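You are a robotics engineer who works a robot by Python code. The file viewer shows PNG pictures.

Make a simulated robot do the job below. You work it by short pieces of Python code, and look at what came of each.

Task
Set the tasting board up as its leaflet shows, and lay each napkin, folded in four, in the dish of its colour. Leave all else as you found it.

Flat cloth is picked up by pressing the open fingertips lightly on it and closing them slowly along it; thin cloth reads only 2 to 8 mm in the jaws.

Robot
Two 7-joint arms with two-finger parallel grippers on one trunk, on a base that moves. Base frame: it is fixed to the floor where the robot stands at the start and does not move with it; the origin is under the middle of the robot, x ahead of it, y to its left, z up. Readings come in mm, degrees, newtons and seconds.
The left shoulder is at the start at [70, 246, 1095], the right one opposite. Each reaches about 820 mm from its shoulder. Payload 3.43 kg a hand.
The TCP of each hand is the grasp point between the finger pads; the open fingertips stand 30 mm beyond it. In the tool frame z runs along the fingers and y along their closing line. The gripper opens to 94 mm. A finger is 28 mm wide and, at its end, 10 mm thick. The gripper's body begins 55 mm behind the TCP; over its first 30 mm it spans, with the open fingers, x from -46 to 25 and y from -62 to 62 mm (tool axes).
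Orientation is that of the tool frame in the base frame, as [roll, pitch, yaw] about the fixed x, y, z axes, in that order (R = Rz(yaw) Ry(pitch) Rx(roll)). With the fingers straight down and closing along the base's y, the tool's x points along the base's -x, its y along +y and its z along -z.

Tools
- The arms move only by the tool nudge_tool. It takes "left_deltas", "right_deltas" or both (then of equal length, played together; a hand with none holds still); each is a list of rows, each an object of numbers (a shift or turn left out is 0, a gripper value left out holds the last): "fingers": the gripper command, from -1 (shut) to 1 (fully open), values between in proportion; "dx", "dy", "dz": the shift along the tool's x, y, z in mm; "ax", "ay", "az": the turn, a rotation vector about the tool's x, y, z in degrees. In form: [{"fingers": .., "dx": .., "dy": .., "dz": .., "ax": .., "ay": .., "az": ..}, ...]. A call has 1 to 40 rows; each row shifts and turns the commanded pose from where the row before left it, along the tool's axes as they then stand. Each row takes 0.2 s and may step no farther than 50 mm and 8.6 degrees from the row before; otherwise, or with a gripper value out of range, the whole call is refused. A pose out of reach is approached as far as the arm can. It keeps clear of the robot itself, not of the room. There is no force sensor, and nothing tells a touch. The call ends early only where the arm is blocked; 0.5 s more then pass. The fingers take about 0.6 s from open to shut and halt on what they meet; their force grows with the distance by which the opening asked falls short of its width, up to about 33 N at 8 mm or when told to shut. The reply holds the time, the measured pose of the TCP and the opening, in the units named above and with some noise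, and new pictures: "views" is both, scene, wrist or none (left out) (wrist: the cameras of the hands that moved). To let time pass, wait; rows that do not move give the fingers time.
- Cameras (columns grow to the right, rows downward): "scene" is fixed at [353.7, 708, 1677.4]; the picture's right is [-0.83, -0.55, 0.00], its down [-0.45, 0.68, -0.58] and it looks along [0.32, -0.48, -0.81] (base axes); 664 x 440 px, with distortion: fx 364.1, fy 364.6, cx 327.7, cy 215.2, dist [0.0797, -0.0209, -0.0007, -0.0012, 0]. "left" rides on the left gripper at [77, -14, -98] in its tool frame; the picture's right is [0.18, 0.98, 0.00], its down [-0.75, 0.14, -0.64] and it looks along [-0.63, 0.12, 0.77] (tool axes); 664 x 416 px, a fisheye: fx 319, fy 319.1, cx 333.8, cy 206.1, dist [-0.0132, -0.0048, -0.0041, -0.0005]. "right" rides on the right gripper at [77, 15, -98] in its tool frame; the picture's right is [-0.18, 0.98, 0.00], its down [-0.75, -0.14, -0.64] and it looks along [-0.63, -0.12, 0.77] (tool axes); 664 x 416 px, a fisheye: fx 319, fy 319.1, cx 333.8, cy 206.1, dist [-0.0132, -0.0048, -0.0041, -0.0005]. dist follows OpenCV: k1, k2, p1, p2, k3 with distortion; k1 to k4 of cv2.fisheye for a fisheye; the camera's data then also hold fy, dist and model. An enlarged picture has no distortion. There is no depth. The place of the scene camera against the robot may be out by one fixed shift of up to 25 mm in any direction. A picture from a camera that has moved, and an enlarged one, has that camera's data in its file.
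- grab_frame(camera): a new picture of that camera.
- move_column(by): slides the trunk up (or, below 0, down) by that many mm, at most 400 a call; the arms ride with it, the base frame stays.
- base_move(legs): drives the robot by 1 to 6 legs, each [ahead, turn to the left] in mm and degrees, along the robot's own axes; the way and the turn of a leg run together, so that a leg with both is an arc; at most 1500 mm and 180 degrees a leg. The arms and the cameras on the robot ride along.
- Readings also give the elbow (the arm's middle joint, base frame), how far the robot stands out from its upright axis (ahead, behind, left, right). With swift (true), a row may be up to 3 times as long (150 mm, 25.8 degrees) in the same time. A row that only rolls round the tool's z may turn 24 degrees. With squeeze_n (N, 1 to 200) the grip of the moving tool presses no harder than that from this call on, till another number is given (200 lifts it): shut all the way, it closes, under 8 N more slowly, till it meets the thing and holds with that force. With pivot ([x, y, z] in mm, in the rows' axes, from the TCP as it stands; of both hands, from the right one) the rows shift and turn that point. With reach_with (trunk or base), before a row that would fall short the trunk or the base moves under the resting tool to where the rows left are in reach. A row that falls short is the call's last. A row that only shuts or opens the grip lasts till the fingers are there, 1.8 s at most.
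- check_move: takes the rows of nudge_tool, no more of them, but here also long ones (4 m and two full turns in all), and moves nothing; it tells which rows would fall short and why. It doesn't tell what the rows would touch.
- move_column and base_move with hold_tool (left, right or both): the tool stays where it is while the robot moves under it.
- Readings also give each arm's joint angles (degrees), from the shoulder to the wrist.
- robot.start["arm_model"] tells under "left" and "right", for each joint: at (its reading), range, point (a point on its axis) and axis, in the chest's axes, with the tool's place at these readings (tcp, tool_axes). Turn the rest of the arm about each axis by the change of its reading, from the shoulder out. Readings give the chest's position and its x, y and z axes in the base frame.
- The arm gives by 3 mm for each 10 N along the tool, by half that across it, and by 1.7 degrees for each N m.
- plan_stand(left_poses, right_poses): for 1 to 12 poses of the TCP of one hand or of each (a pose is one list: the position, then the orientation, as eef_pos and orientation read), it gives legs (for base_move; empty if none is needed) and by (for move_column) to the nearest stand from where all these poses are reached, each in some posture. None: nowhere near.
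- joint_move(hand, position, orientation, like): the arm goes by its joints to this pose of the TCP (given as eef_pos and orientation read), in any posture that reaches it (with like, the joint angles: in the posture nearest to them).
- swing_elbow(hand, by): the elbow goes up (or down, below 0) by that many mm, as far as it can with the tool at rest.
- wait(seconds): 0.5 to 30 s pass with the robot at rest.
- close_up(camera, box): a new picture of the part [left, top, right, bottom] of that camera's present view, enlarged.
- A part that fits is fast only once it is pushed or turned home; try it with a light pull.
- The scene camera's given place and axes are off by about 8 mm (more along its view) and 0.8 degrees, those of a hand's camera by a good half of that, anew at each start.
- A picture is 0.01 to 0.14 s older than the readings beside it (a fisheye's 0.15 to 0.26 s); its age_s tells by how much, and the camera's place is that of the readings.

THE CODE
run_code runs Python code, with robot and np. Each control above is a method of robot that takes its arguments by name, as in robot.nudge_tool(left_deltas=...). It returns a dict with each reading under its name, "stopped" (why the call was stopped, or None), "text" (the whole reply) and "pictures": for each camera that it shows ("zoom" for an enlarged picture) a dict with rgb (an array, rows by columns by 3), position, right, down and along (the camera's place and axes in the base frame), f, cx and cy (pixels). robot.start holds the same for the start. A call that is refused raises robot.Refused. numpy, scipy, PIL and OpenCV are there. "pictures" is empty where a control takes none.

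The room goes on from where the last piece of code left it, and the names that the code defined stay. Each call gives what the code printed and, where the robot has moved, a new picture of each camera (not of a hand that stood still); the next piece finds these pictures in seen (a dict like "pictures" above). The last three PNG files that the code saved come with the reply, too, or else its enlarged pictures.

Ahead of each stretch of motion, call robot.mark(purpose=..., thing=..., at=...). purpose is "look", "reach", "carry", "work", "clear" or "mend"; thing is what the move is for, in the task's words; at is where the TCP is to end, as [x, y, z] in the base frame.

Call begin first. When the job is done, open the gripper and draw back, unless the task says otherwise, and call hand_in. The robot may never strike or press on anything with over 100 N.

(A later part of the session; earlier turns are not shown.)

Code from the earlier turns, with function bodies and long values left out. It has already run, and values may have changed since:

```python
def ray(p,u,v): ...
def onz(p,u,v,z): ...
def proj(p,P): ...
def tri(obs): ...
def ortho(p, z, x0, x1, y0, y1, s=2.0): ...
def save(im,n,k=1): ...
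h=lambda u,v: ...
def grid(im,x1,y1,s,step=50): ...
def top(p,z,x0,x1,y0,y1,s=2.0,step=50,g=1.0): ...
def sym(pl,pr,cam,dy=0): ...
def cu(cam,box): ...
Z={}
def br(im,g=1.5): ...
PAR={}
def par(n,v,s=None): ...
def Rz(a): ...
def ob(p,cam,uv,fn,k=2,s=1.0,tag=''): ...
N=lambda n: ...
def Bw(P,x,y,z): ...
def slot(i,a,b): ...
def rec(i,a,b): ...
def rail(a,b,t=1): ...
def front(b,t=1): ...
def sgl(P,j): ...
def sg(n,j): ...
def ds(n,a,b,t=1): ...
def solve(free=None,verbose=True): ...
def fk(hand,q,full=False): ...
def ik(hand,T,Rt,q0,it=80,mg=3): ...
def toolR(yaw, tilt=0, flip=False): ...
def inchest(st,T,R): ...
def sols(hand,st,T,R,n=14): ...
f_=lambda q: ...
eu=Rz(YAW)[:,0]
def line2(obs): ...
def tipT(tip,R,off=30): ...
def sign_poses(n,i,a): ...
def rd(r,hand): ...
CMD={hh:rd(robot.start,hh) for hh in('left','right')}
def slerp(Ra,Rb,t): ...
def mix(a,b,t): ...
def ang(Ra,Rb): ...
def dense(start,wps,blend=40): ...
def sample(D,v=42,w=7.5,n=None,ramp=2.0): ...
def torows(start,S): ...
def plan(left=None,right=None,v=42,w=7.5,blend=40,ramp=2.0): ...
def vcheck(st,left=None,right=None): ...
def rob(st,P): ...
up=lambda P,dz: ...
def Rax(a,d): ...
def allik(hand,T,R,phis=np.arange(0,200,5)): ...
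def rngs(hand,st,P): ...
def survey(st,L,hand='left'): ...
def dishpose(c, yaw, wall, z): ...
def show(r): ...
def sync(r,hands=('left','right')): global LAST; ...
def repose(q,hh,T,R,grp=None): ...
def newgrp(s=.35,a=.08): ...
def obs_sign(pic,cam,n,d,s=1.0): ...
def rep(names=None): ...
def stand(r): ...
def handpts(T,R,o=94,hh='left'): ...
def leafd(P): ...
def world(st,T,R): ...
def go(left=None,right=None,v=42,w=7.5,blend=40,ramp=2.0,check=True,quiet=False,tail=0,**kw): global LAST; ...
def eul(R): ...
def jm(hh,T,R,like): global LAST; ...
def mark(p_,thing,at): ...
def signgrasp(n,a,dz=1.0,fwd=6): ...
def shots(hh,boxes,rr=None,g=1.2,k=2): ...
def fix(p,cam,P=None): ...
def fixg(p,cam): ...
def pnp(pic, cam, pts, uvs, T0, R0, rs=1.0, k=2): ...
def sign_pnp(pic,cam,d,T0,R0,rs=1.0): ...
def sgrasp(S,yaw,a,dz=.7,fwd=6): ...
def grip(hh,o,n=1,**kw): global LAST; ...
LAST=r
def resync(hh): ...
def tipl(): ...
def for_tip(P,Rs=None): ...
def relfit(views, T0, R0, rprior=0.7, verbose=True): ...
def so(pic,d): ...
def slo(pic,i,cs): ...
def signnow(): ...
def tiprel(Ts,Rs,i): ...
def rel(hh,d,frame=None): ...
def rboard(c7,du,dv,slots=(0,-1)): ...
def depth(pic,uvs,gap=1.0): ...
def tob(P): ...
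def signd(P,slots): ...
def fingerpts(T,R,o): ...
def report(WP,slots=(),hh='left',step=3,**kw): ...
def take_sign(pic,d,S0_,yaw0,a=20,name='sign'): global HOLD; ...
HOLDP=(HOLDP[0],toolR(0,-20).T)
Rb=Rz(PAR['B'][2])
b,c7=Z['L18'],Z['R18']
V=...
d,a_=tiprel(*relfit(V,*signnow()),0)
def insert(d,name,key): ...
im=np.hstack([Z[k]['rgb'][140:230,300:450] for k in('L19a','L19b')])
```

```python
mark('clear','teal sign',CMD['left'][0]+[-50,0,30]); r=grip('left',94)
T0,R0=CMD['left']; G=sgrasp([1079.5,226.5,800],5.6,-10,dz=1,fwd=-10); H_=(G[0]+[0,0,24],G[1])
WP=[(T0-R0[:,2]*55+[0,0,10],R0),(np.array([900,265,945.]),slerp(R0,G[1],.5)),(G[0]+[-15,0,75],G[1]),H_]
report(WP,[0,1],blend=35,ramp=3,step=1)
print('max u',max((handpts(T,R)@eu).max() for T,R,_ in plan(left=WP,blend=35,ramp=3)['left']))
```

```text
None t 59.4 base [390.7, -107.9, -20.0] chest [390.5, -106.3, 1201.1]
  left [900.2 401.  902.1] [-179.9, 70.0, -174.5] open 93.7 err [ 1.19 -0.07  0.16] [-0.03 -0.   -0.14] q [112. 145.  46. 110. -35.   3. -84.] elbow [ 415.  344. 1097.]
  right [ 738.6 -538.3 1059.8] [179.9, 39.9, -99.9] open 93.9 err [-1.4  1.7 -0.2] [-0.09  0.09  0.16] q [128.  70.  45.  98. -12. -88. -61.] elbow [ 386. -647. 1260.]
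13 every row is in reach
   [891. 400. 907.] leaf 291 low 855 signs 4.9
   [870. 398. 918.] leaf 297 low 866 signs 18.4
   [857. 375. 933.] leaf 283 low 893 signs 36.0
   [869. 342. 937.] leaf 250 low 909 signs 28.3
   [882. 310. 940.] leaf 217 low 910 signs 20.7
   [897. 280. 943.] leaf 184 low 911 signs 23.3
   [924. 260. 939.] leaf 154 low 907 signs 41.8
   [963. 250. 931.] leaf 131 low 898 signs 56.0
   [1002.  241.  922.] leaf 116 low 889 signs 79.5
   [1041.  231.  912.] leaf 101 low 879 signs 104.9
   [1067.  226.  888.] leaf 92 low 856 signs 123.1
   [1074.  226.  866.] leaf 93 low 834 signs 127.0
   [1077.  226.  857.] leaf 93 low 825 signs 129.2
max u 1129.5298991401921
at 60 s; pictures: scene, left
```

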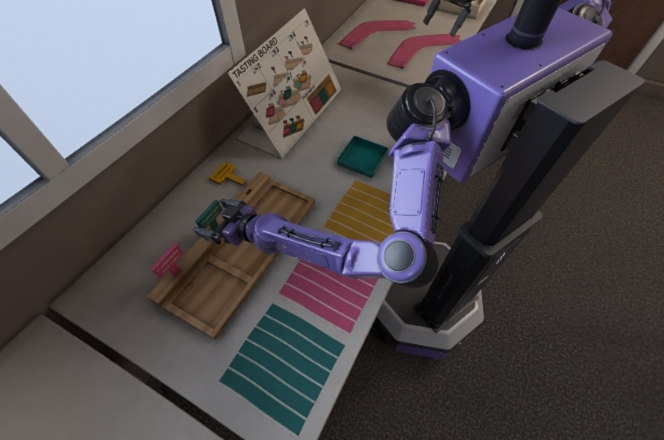

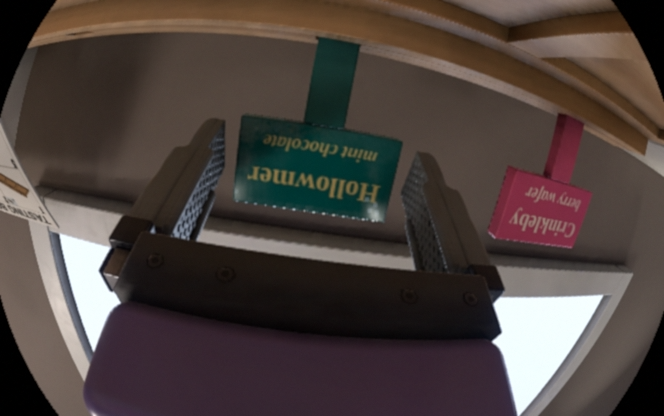

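```python
WP[1]=(np.array([885,245,955.]),slerp(R0,G[1],.55))
mark('reach','yellow sign',G[0]); r=go(left=WP,blend=35,ramp=3,v=38,tail=2)
shots('left',{'L20':[200,0,450,230]},g=1.6)
```

```text
17 rows
None t 63.5 base [390.7, -107.9, -20.0] chest [390.9, -106.7, 1201.2]
  left [1079.4  224.7  855.3] [179.8, 10.1, -174.6] open 93.7 err [ 2.3  -1.57 -1.5 ] [ 0.21 -0.08 -0.17] q [  62.   70.  101.   71.   60.   75. -173.] elbow [ 736.  307. 1145.]
  right [ 738.8 -538.6 1059.4] [179.8, 39.9, -99.9] open 93.9 err [-1.2  1.4 -0.6] [-0.07  0.17  0.23] q [128.  70.  45.  98. -12. -88. -61.] elbow [ 386. -647. 1260.]
left given cam offset [  78.45  -14.59 -100.36]
at 64 s; pictures: scene, left, L20.png
```

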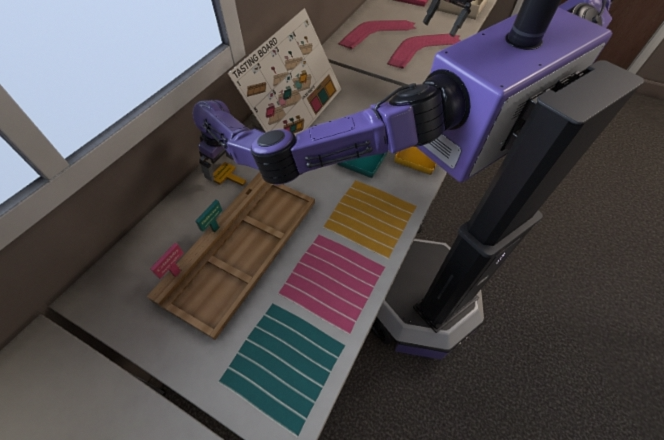

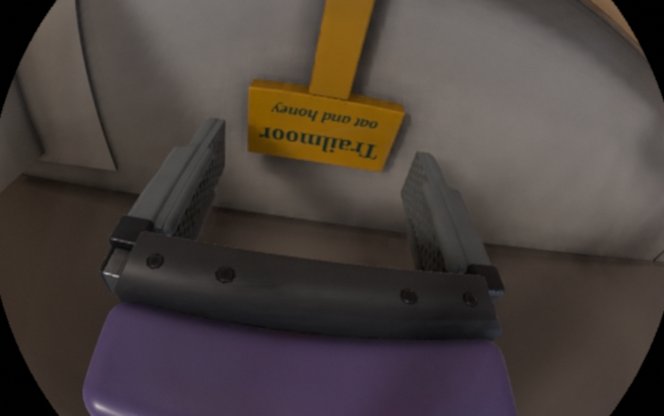

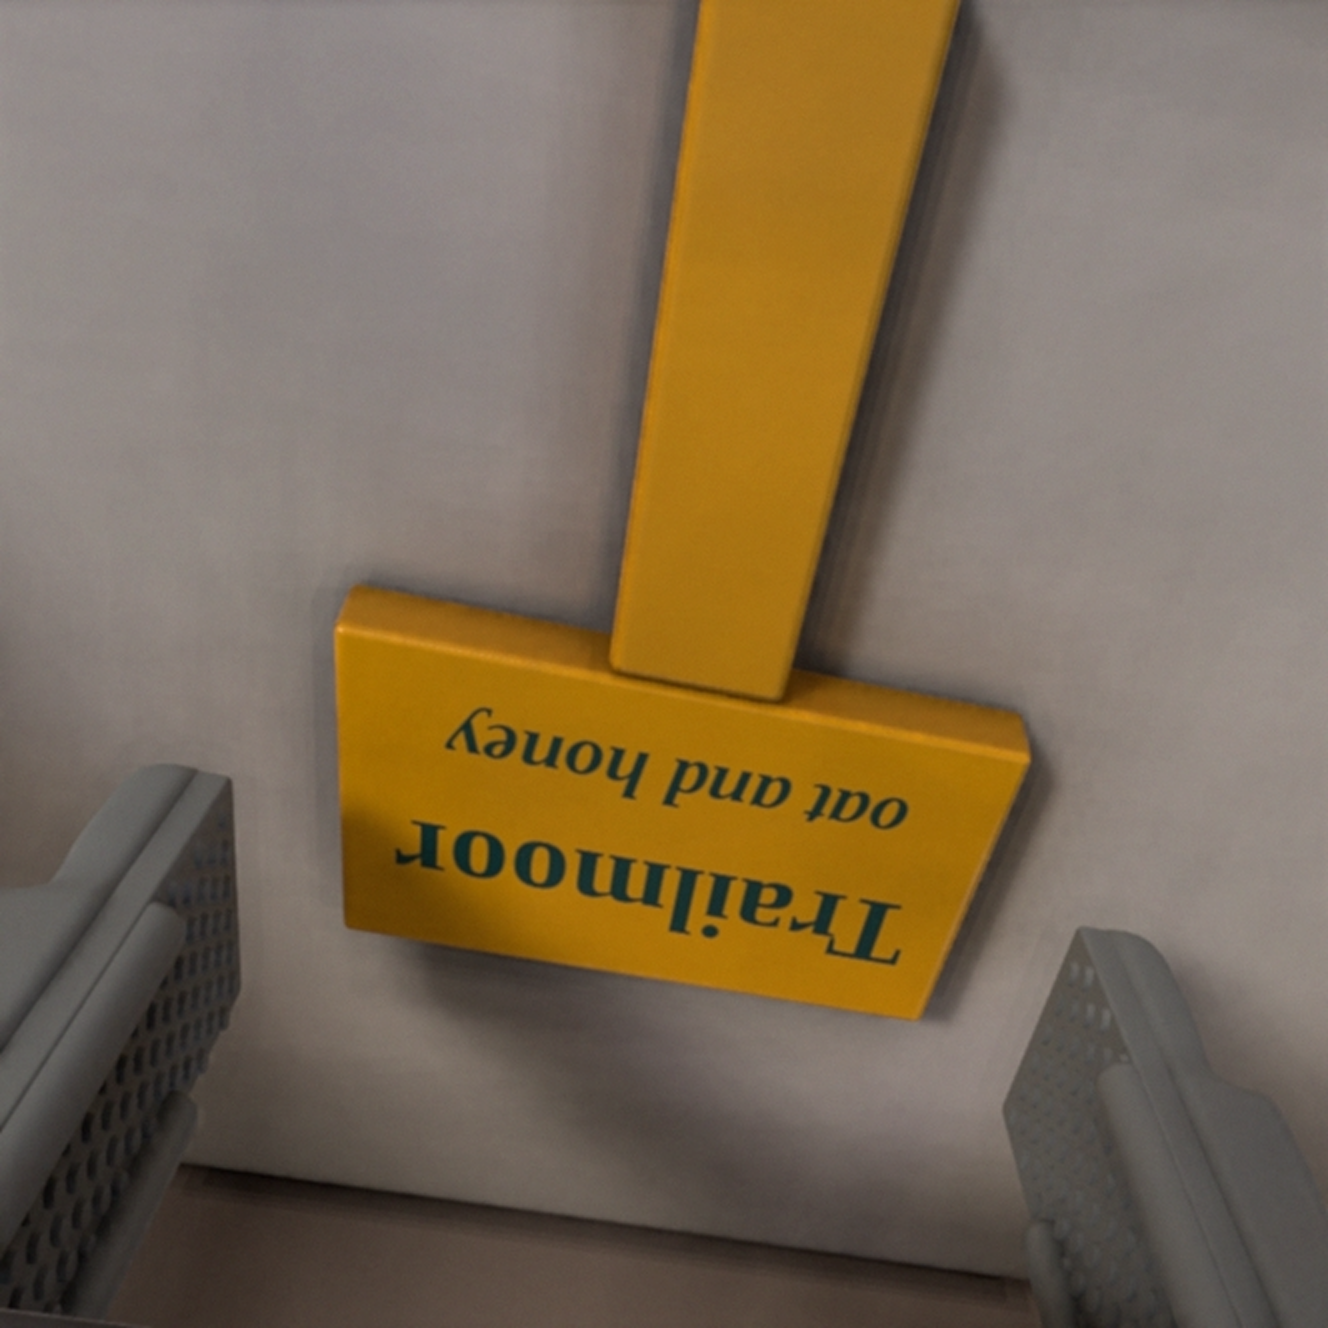

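```python
o=sign_pnp(Z['L20'],'left',{0:(919,1021),1:(345,926),2:(334,626),3:(1032,761),4:(1023,715),9:(353,585)},[1079,226,800],Rz(5.6)); T,R=rd(LAST,'left'); print(o[0],o[2],o[3],'in tool',R.T@(o[0]-T))
yw=5.6+o[2][2]; S_=np.r_[o[0][:2],(o[0][2]+800)/2]; G=sgrasp(S_,yw,-10,dz=1,fwd=-10)
def lcheck(WP,hh='left'):
    S=[(np.array(w[0],float),w[1],94.) for w in WP]; return robot.check_move(**{hh+'_deltas':torows(CMD[hh],S)})['text']
SD_=np.array([865,70,S_[2]]); G2=sgrasp(SD_,yw,-10,dz=1,fwd=-10); G3=sgrasp(SD_,yw,20,dz=1)
A=for_tip(slot(-1,0,0)(PAR)+Rb@[2.3,1.3,8])
seq=[G,up(G,65),up(G2,65),G2,up(G3,4),G3,up(G3,75),(np.array([905,180,965.]),slerp(G3[1],A[1],.7)),up(A,30),A,up(A,-37)]
print(lcheck(seq))
survey(stand(LAST),[(str(i),P) for i,P in enumerate(seq)])
```

```text
[1082.78  225.07  798.96] [ 0.11  0.16 -0.19] 1.1439220952423739 in tool [ 6.54 -0.15 56.06]
every row is in reach
(390.9, -106.7, np.float64(-19.735913510896406), 1201.2)
  0        + ph 100-195 n12 j5   63..-161 j7 -171.. 145 | - ph  75-195 n25 j5  -91..  37 j7   48.. -15 | j4 67
  1        + ph 105-195 n10 j5   69..-163 j7 -171.. 145 | - ph  75-195 n25 j5  -85..  37 j7   53.. -13 | j4 74
  2        + ph  90-195 n22 j5   34.. -91 j7 -132.. 105 | - ph  90-195 n22 j5  -91..  94 j7  101.. -68 | j4 131
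  3        + ph  85-195 n23 j5   25.. -52 j7 -132..  66 | - ph  85-195 n21 j5 -103.. 134 j7   98..-106 | j4 124
  4        + ph  75-165 n19 j5   38.. 149 j7 -164..-169 | - ph  75-195 n25 j5  -63..  40 j7   93..   0 | j4 103
  5        + ph  75-165 n19 j5   38.. 149 j7 -164..-169 | - ph  75-195 n25 j5  -63..  40 j7   92..   0 | j4 102
  6        + ph  75-160 n18 j5   40.. 142 j7 -166..-168 | - ph  75-195 n25 j5  -50..  39 j7  102..   4 | j4 109
  7        + ph   0-195 n17 j5  -26.. -32 j7  138..  10 | - ph   0-155 n 9 j5 -139..-161 j7   25.. 154 | j4 141
  8        + ph   0-195 n22 j5   18.. -51 j7  129.. -20 | - ph   0- 55 n12 j5 -129..-162 j7  -18..  43 | j4 135
  9        + ph   0-195 n24 j5   23.. -52 j7  126.. -23 | - ph   0- 50 n11 j5 -127..-163 j7  -24..  36 | j4 131
  10       + ph   0-195 n17 j5   29.. -52 j7  122.. -26 | - ph   0- 40 n 9 j5 -124..-156 j7  -32..  17 | j4 126
at 64 s; pictures: scene
```

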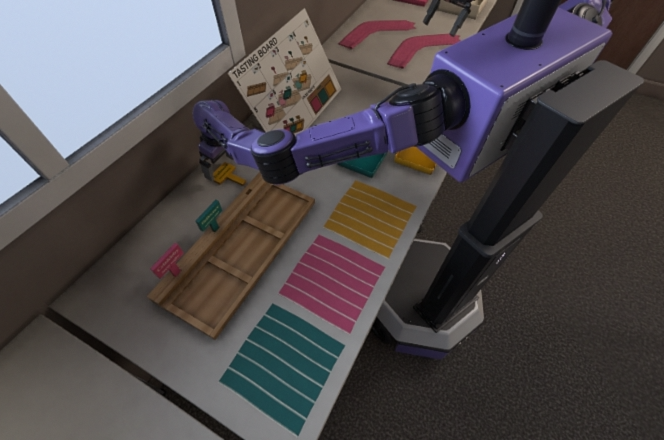

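```python
e=(T-CMD['left'][0])*.7; print(G[0]-T)
r=go(left=[(G[0]-e+[0,0,15],G[1]),(G[0]-e,G[1])],v=7,blend=3,tail=1)
assert rd(r,'left')[0][2]-G[0][2]<2.5,'high'
r=grip('left',0); Tg,Rg=rd(r,'left'); print(Rg.T@(S_-Tg))
```

```text
[  0.98   0.14 -23.02]
6 rows
None t 64.9 base [390.7, -107.9, -20.0] chest [390.6, -106.3, 1201.3]
  left [1079.2  226.7  834.5] [179.9, 10.1, -174.6] open 93.7 err [0.43 0.76 1.17] [ 0.11 -0.09  0.01] q [  60.   68.  101.   68.   61.   72. -172.] elbow [ 743.  302. 1136.]
  right [ 738.7 -538.3 1059.6] [179.9, 39.9, -99.9] open 93.9 err [-1.3  1.7 -0.4] [-0.09  0.09  0.16] q [128.  70.  45.  98. -12. -88. -61.] elbow [ 386. -647. 1260.]
None t 65.8 base [390.7, -107.9, -20.0] chest [390.5, -106.4, 1201.3]
  left [1079.2  226.8  834.5] [179.9, 10.1, -174.6] open 79.0 err [0.43 0.86 1.17] [ 0.11 -0.09  0.01] q [  60.   68.  101.   68.   61.   72. -172.] elbow [ 743.  302. 1136.]
  right [ 738.6 -538.3 1059.6] [179.9, 39.9, -99.9] open 93.9 err [-1.4  1.7 -0.4] [-0.09  0.09  0.16] q [128.  70.  45.  98. -12. -88. -61.] elbow [ 386. -647. 1260.]
[ 2.8  -2.12 35.07]
at 66 s; pictures: scene, left
```

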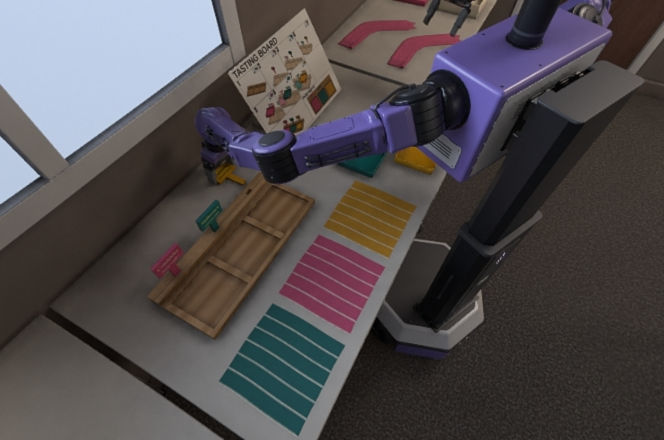

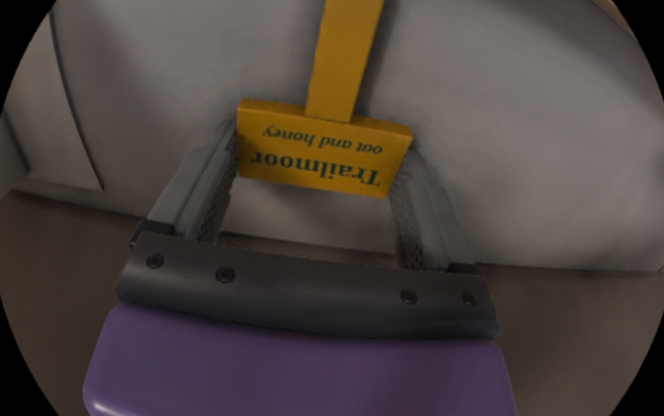

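```python
T0,R0=CMD['left']; D_=np.array([862,70,T0[2]+.3])
WP=[(T0+[0,0,70],R0),(np.array([930,185,905.]),R0),(D_+[0,0,50],R0),(D_,R0)]
report(WP,[0,1],blend=35,ramp=3,step=2)
mark('carry','yellow sign',D_); r=go(left=WP,blend=35,ramp=3,v=38,tail=1)
r=grip('left',94)
shots('left',{'L21':[200,0,450,230]},g=1.3)
```

```text
12 every row is in reach
   [1079.  226.  843.] leaf 92 low 811 signs 129.6
   [1066.  222.  898.] leaf 89 low 866 signs 126.6
   [988. 201. 904.] leaf 78 low 872 signs 109.8
   [918. 163. 901.] leaf 96 low 869 signs 141.7
   [876.  94. 888.] leaf 95 low 856 signs 205.2
   [862.  70. 843.] leaf 87 low 811 signs 228.6
14 rows
None t 68.9 base [390.7, -107.9, -20.0] chest [391.3, -106.8, 1200.6]
  left [861.7  69.2 833.5] [179.9, 10.2, -174.6] open 79.0 err [-0.3  -0.8  -0.13] [ 0.12 -0.19  0.01] q [  61.   80.   86.  125.   34.   77. -122.] elbow [ 700.  342. 1159.]
  right [ 737.9 -538.5 1059.8] [180.0, 40.0, -99.9] open 93.9 err [-2.1  1.5 -0.2] [0.  0.  0.1] q [128.  70.  45.  98. -12. -88. -61.] elbow [ 386. -647. 1260.]
None t 69.4 base [390.7, -107.9, -20.0] chest [391.0, -106.0, 1200.9]
  left [860.9  69.9 832.6] [180.0, 10.0, -174.4] open 93.7 err [-1.1  -0.1  -1.03] [ 0.   -0.    0.19] q [  61.   80.   86.  125.   34.   77. -122.] elbow [ 698.  342. 1159.]
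  right [ 738.4 -538.3 1059.6] [179.9, 39.9, -99.8] open 93.9 err [-1.6  1.7 -0.4] [-0.09  0.09  0.26] q [128.  70.  45.  98. -12. -88. -61.] elbow [ 386. -647. 1260.]
left given cam offset [ 77.69 -15.36 -96.96]
at 69 s; pictures: scene, left, L21.png
```

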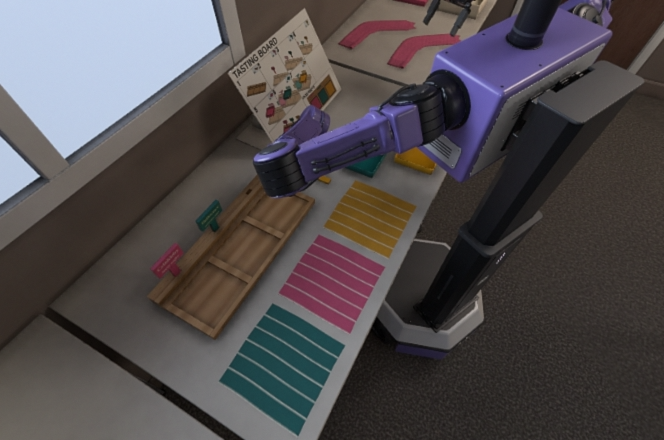

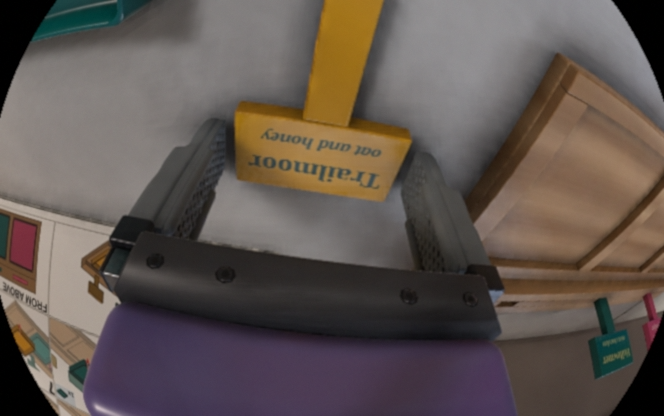

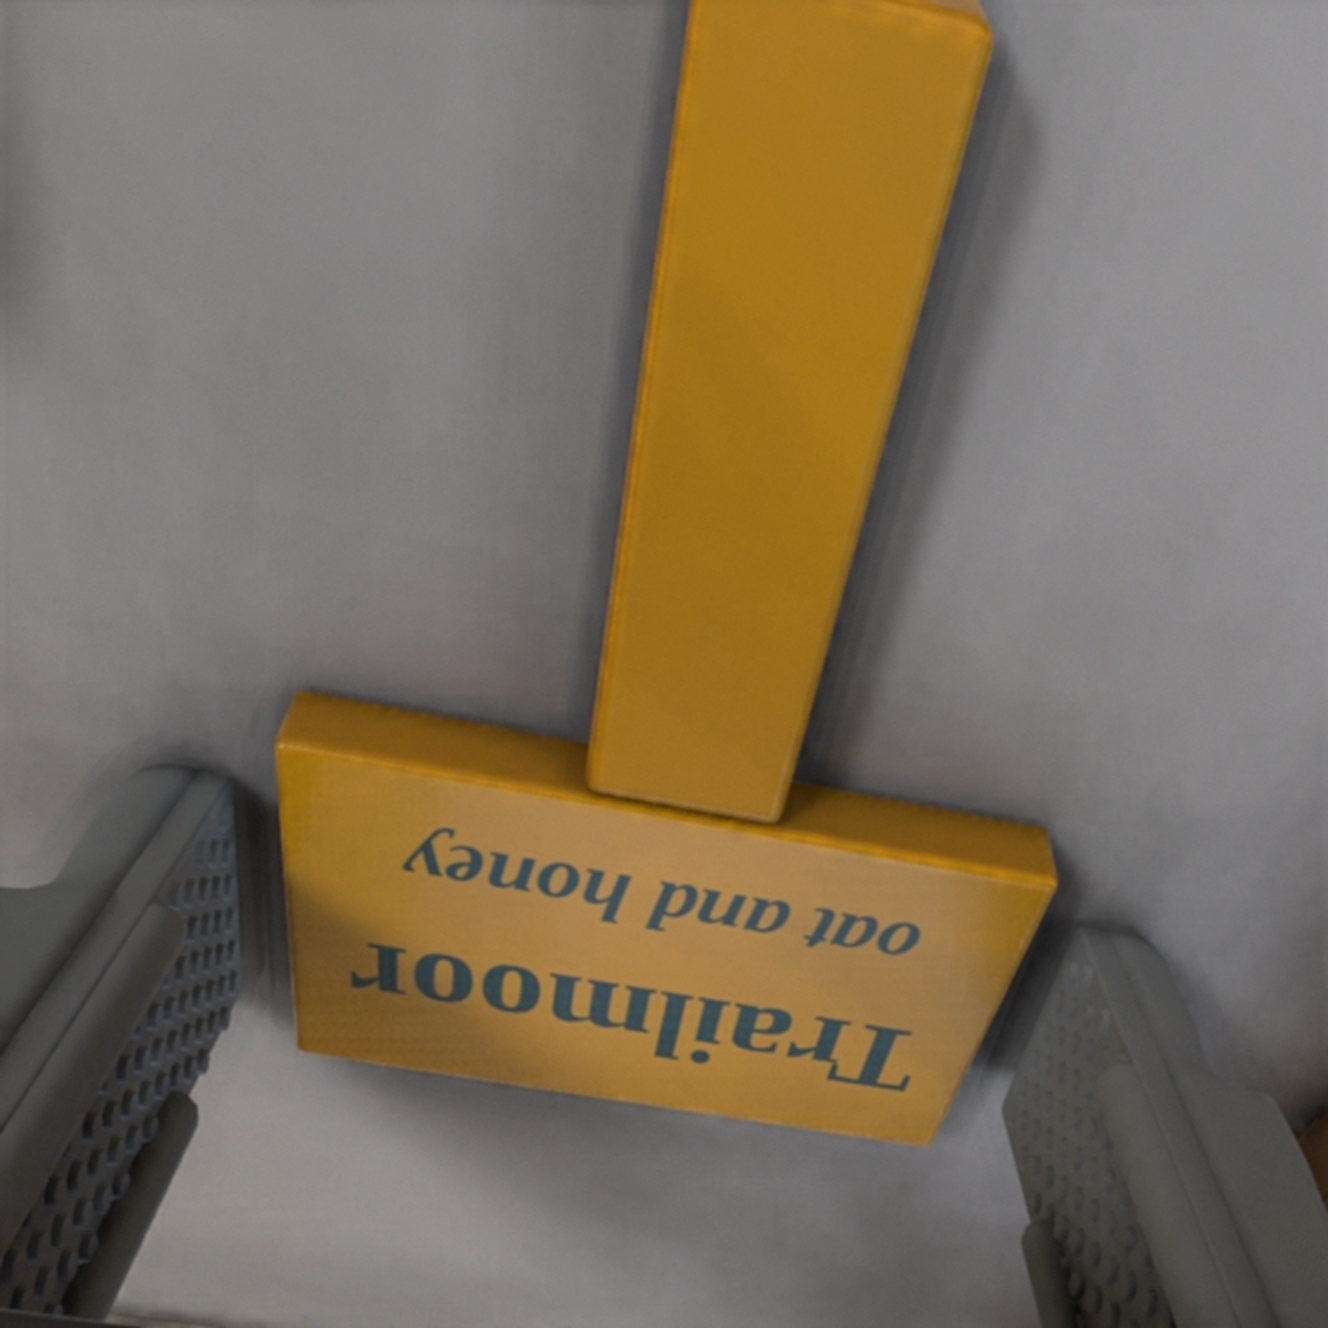

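```python
o=sign_pnp(Z['L21'],'left',{0:(931,1147),1:(298,1050),2:(274,741),3:(1059,885),4:(1047,829),9:(298,690),6:(995,35)},[865,70,800],Rz(yw)); T,R=rd(LAST,'left'); print(o[0],o[2],o[3],'in tool',R.T@(o[0]-T))
yw+=o[2][2]; S_=np.r_[o[0][:2],(o[0][2]+800)/2]; e=(T-CMD['left'][0])*.5
G3=sgrasp(S_-e,yw,20,dz=1); Gm=sgrasp(S_-e,yw,.01,dz=5,fwd=11)
WP=[up(CMD['left'],3),Gm,up(G3,4),G3]
print(lcheck([G3,up(G3,75),(np.array([905,180,965.]),slerp(G3[1],A[1],.7)),up(A,30),A,up(A,-37)]))
mark('reach','yellow sign',G3[0]); r=go(left=WP,v=5,w=4.5,blend=3,tail=2)
shots('left',{'L22':[200,0,450,230]},g=1.3)
```

```text
[863.34  69.57 800.24] [-0.24  0.2  -0.04] 1.7418361392561792 in tool [ 3.26 -0.57 32.29]
every row is in reach
12 rows
None t 72.0 base [390.7, -107.9, -20.0] chest [391.3, -106.0, 1201.1]
  left [868.   69.4 834. ] [-180.0, -19.7, -174.6] open 93.7 err [ 0.08 -0.6  -0.27] [ 0.03 -0.3   0.03] q [  63.   71.   91.  103.   64.   94. -153.] elbow [ 733.  311. 1146.]
  right [ 738.6 -538.3 1059.6] [179.9, 39.9, -99.8] open 93.9 err [-1.4  1.7 -0.4] [-0.09  0.09  0.26] q [128.  70.  45.  98. -12. -88. -61.] elbow [ 386. -647. 1260.]
left given cam offset [ 79.39 -14.18 -99.46]
at 72 s; pictures: scene, left, L22.png
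```

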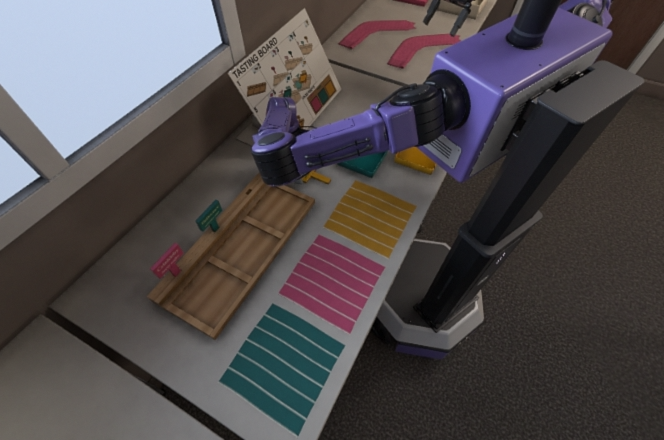

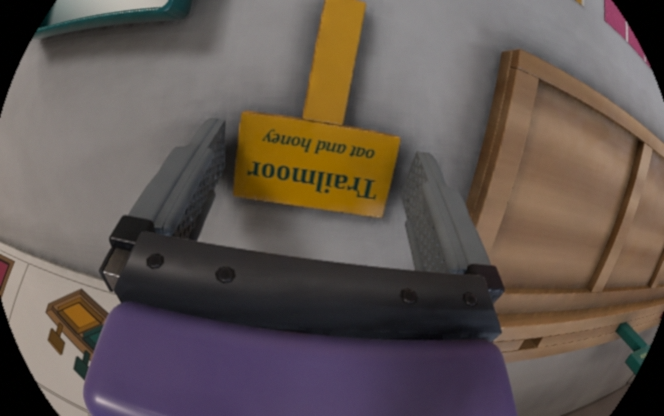

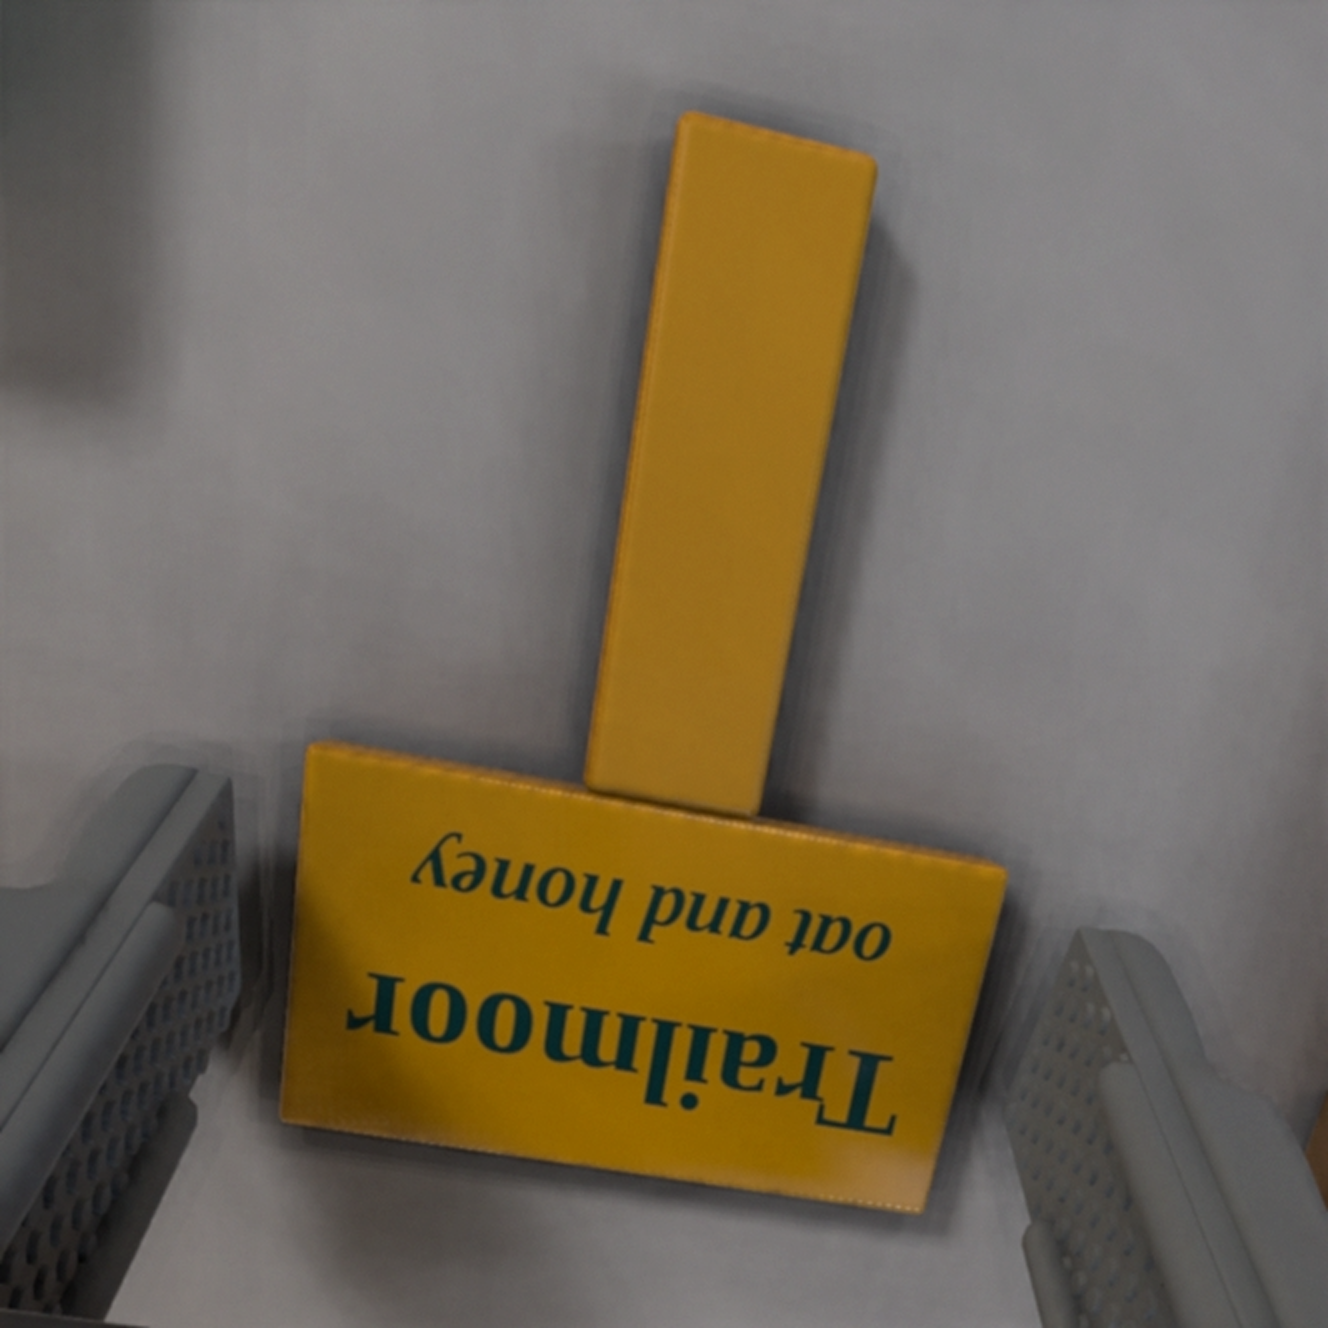

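```python
r=go(left=[(CMD['left'][0]+[0,0,-1],None,80)],quiet=True)
r=grip('left',0)
shots('left',{'L23':[200,0,450,230]},g=1.3)
T0,R0=CMD['left']; HOLD=(HOLDP[0]+[0,0,.3],HOLDP[1]); A=for_tip(slot(-1,0,0)(PAR)+Rb@[2.7,1.0,8])
WP=[(T0+[0,0,70],R0),(np.array([905,160,960.]),slerp(R0,A[1],.55)),up(A,35),A]
report(WP,[0,1],blend=35,ramp=3,step=2)
for T,R,_ in plan(left=WP,blend=35,ramp=3)['left'][::2]: print(np.round(T+R@(HOLD[0]+HOLD[1]@tipl())),end='')
```

```text
None t 73.5 base [390.7, -107.9, -20.0] chest [391.2, -106.0, 1201.1]
  left [868.6  69.3 832.6] [-180.0, -19.7, -174.6] open 78.9 err [ 0.68 -0.7  -0.67] [ 0.03 -0.3   0.03] q [  63.   71.   90.  103.   64.   94. -153.] elbow [ 733.  311. 1146.]
  right [ 738.6 -538.3 1059.6] [179.9, 39.9, -99.8] open 93.9 err [-1.4  1.7 -0.4] [-0.09  0.09  0.26] q [128.  70.  45.  98. -12. -88. -61.] elbow [ 386. -647. 1260.]
left given cam offset [ 78.42 -13.57 -99.59]
17 every row is in reach
   [868.  70. 843.] leaf 71 low 810 signs 223.7
   [870.  76. 899.] leaf 100 low 866 signs 219.0
   [881. 102. 923.] leaf 113 low 893 signs 201.8
   [892. 128. 940.] leaf 117 low 907 signs 188.8
   [902. 154. 955.] leaf 128 low 921 signs 179.0
   [907. 184. 962.] leaf 146 low 930 signs 159.6
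   [910. 216. 964.] leaf 171 low 935 signs 132.9
   [913. 246. 960.] leaf 193 low 913 signs 103.6
   [914. 250. 932.] leaf 192 low 880 signs 95.4
[778.  61. 814.][782.  67. 865.][804.  94. 868.][830. 121. 867.][860. 150. 869.][888. 182. 869.][914. 215. 869.][939. 247. 869.][943. 252. 841.]
at 74 s; pictures: scene, left, L23.png
```

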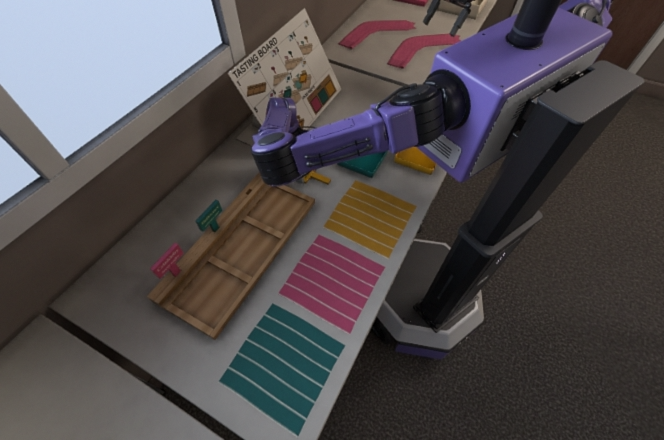

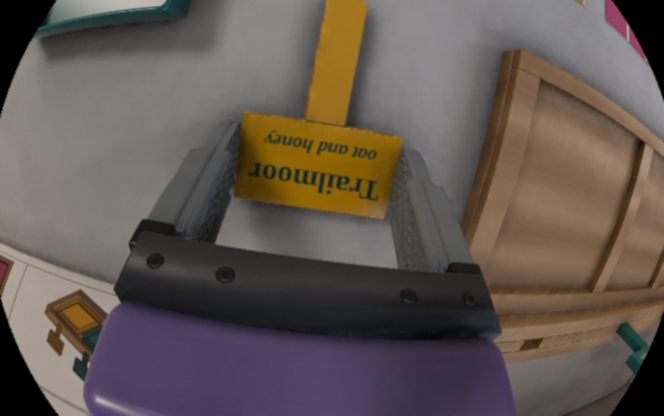

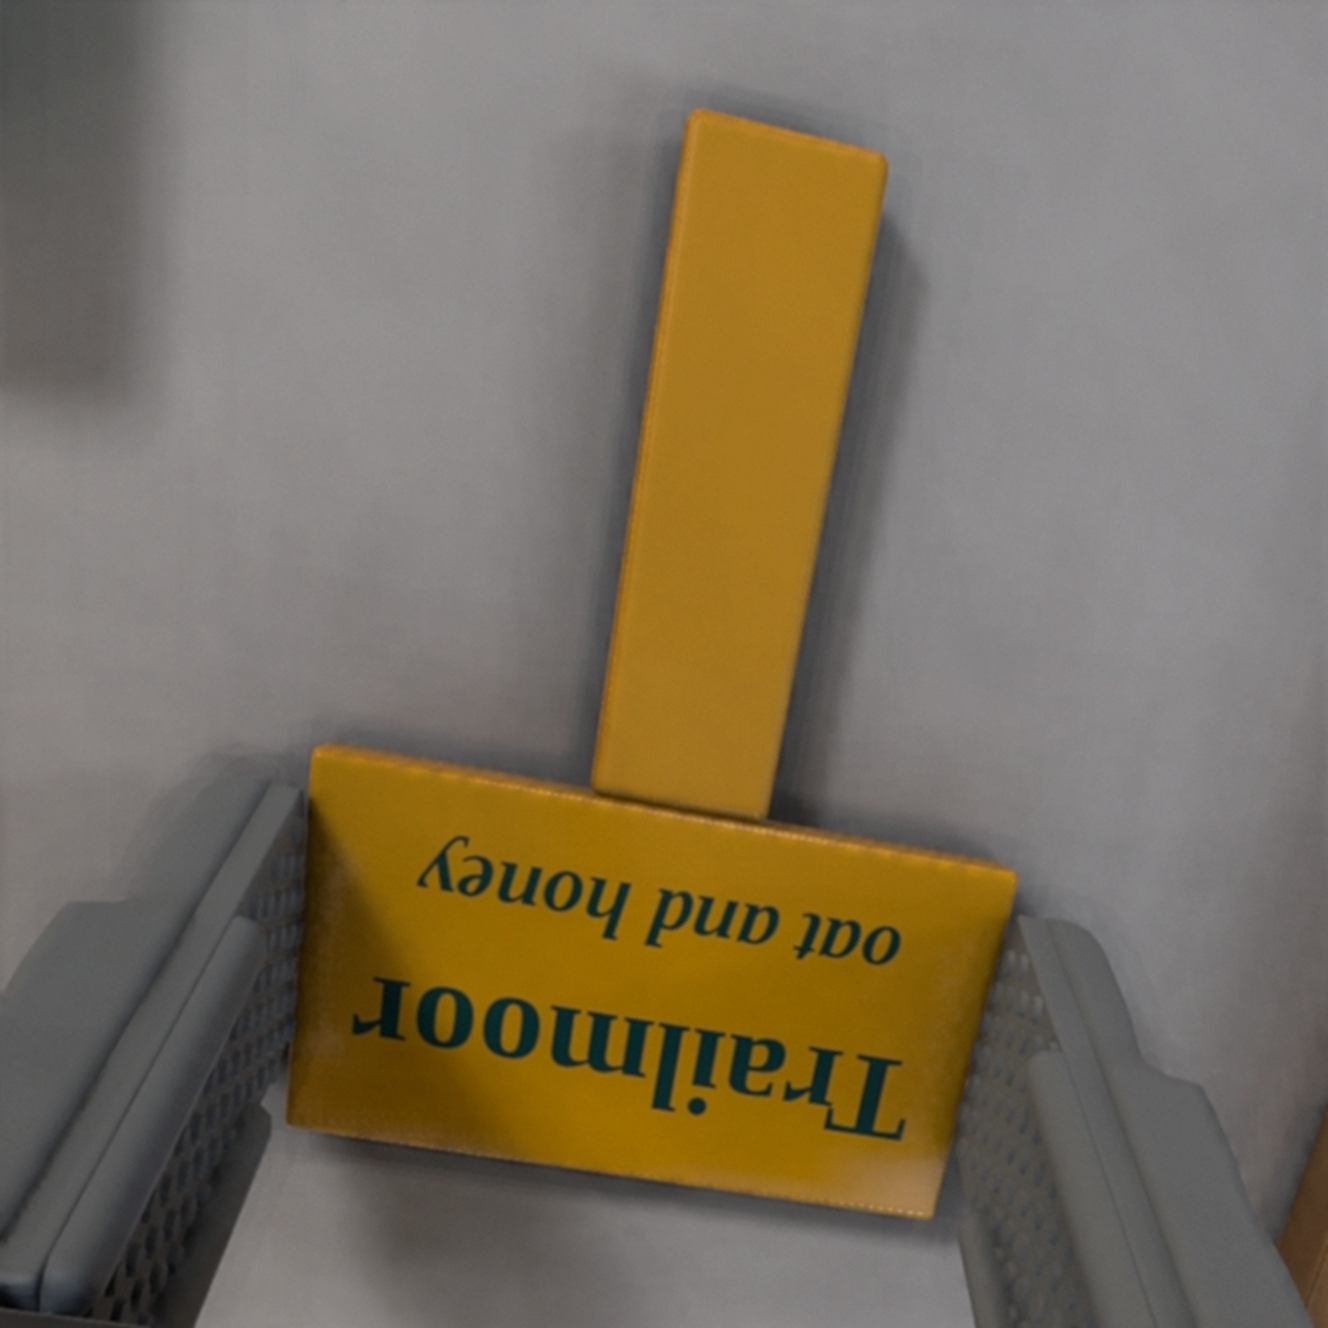

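```python
mark('carry','yellow sign',A[0]-[0,0,30]); r=go(left=WP,blend=35,ramp=3,tail=2)
shots('left',{'L24':[270,0,450,30]},g=1.6); shots('right',{'R24':[335,170,395,230]},g=1.6); tiprel(*signnow(),-1)
```

```text
19 rows
None t 77.4 base [390.7, -107.9, -20.0] chest [391.4, -106.4, 1198.8]
  left [915.1 249.8 930.9] [-179.9, 69.9, -174.2] open 78.8 err [ 1.48  0.04 -0.7 ] [-0.04  0.1   0.16] q [ 85. 119.  51. 132. -49.  50. -76.] elbow [ 515.  392. 1190.]
  right [ 738.6 -538.3 1059.6] [179.9, 39.9, -99.8] open 93.9 err [-1.4  1.7 -0.4] [-0.09  0.09  0.26] q [129.  70.  45.  98. -12. -88. -60.] elbow [ 385. -648. 1257.]
left given cam offset [ 77.29 -14.75 -99.14]
right given cam offset [ 77.31  14.5  -96.94]
tip-slot (ahead,left,up) [4.02 0.92 7.25] lean [-0.03  0.1   0.16]
at 77 s; pictures: scene, left, L24.png, R24.png
```

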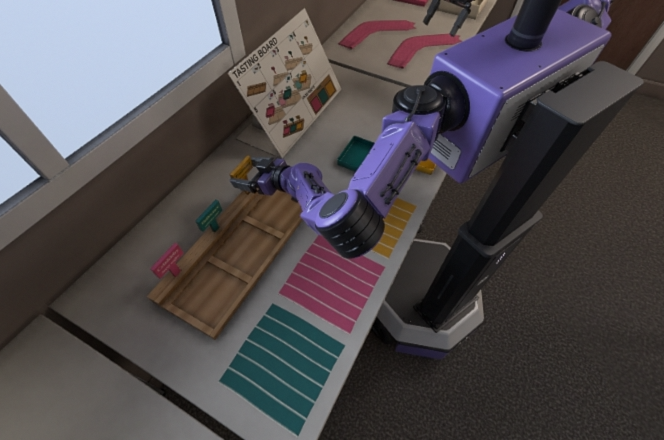

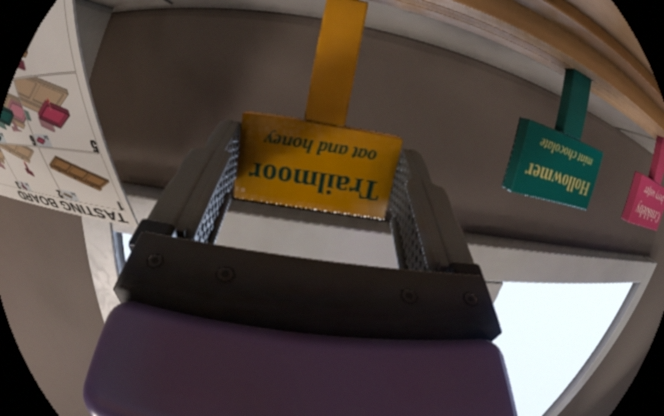

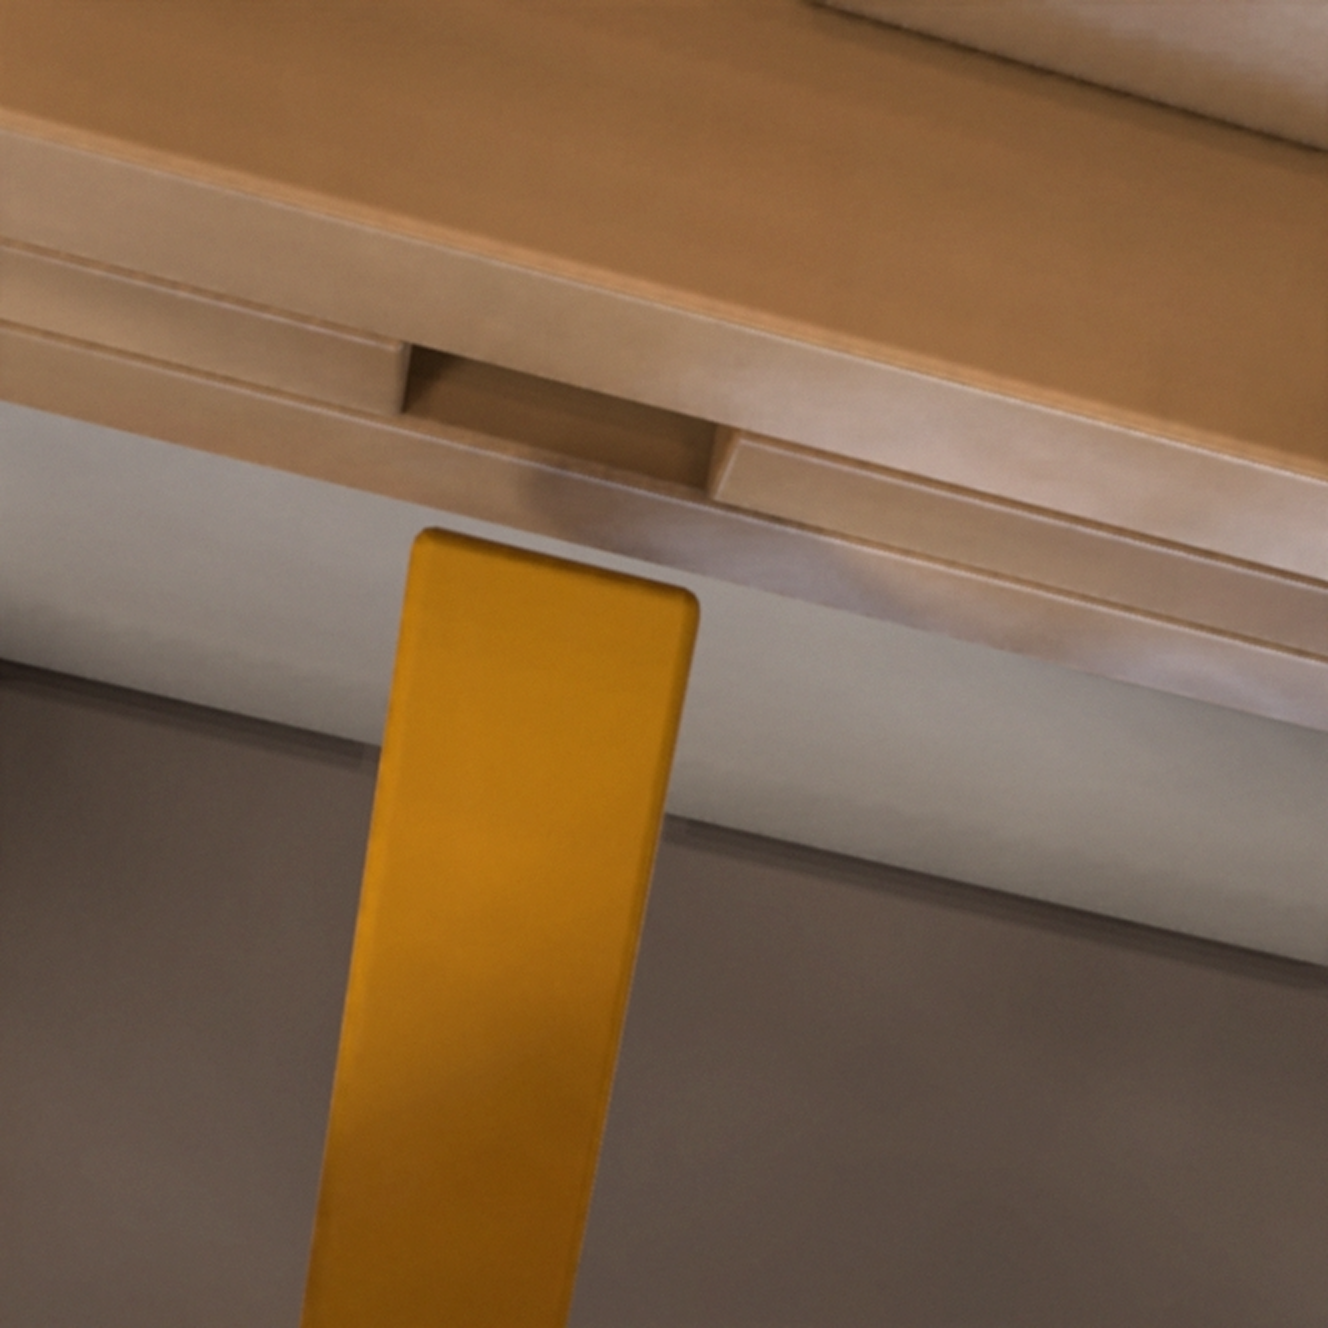

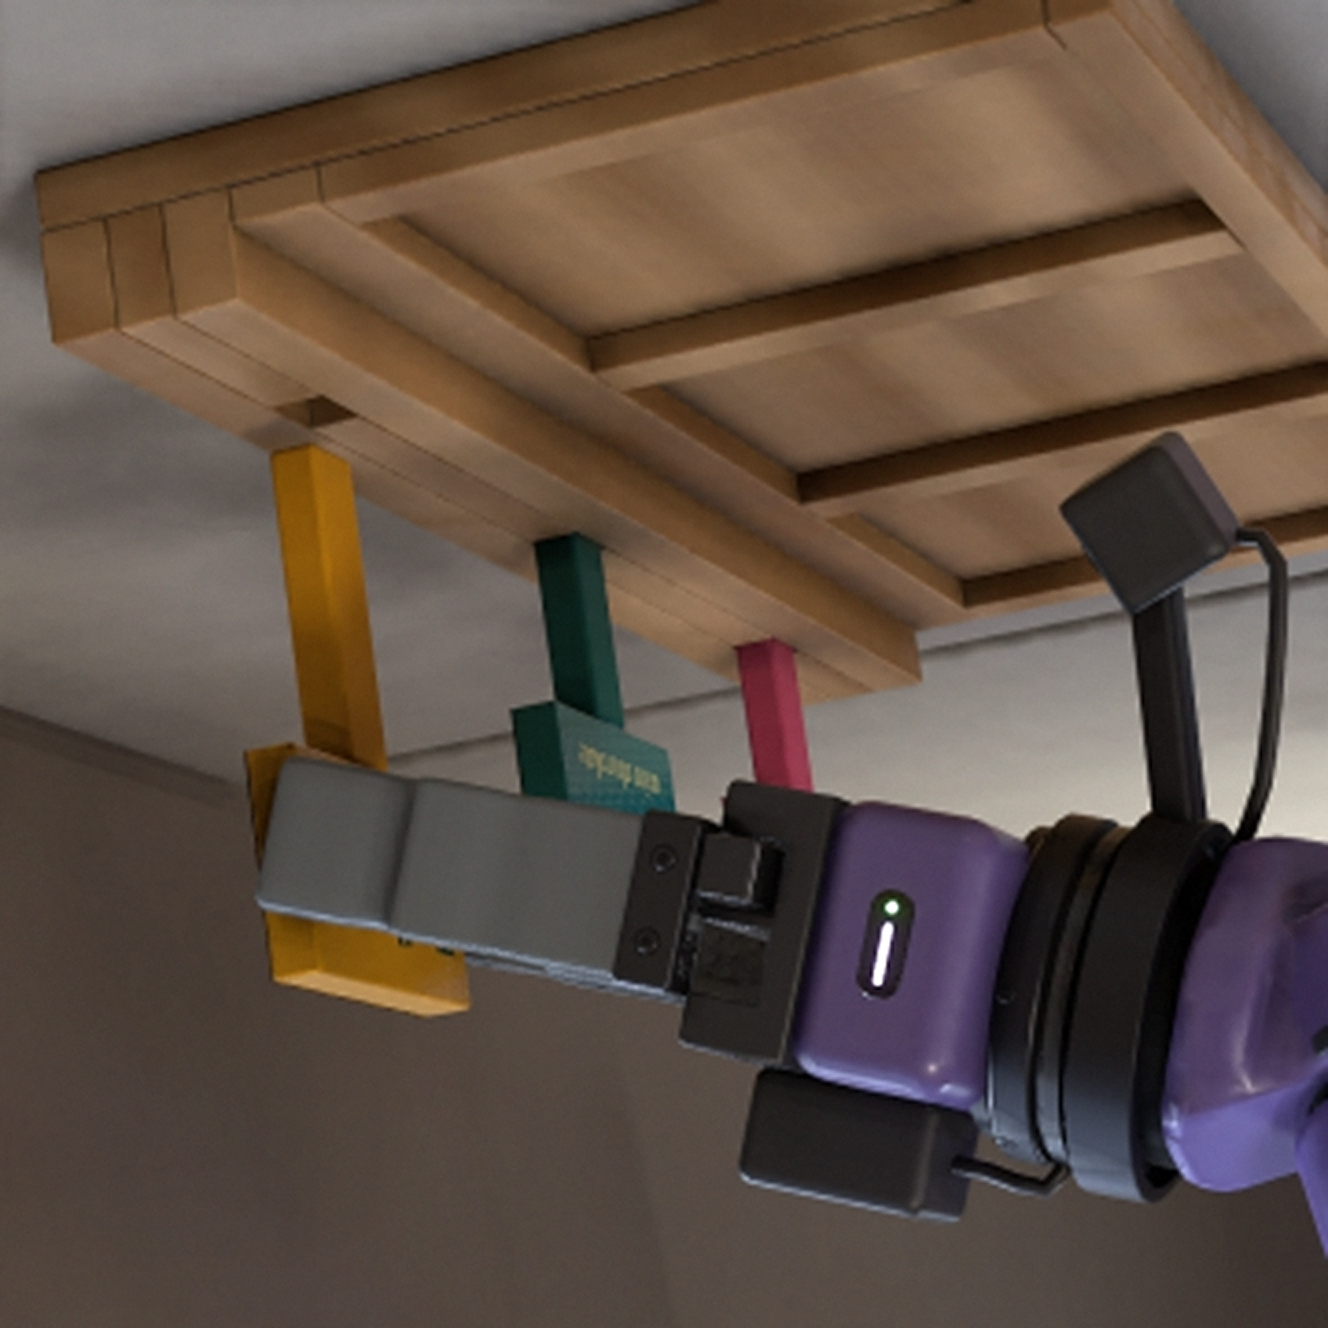

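```python
b,c7=Z['L24'],Z['R24']
V=[('left',slo(b,-1,[(398,417),(408,342),(740,428),(714,502)]),so(b,{5:(415,522),6:(704,593)})),
 ('right',rboard(c7,0,0,(-1,)),so(c7,{8:(270,453),5:(314,443),6:(349,461),11:(274,980),0:(470,1008),9:(243,752)}))]
d,a_=tiprel(*relfit(V,*signnow()),-1)
```

```text
rms 0.8954127111808554 max 2.6786551020940976 turn [-0.21  0.53  0.56] cams [[ 0.72  0.26 -0.01 -0.18  0.14 -0.04]
 [ 0.35  2.73 -1.29 -0.02  0.01 -0.16]]
tip-slot (ahead,left,up) [2.5  1.05 7.78] lean [-0.19  0.64  0.72]
at 77 s; pictures: none, as the robot has not moved
```

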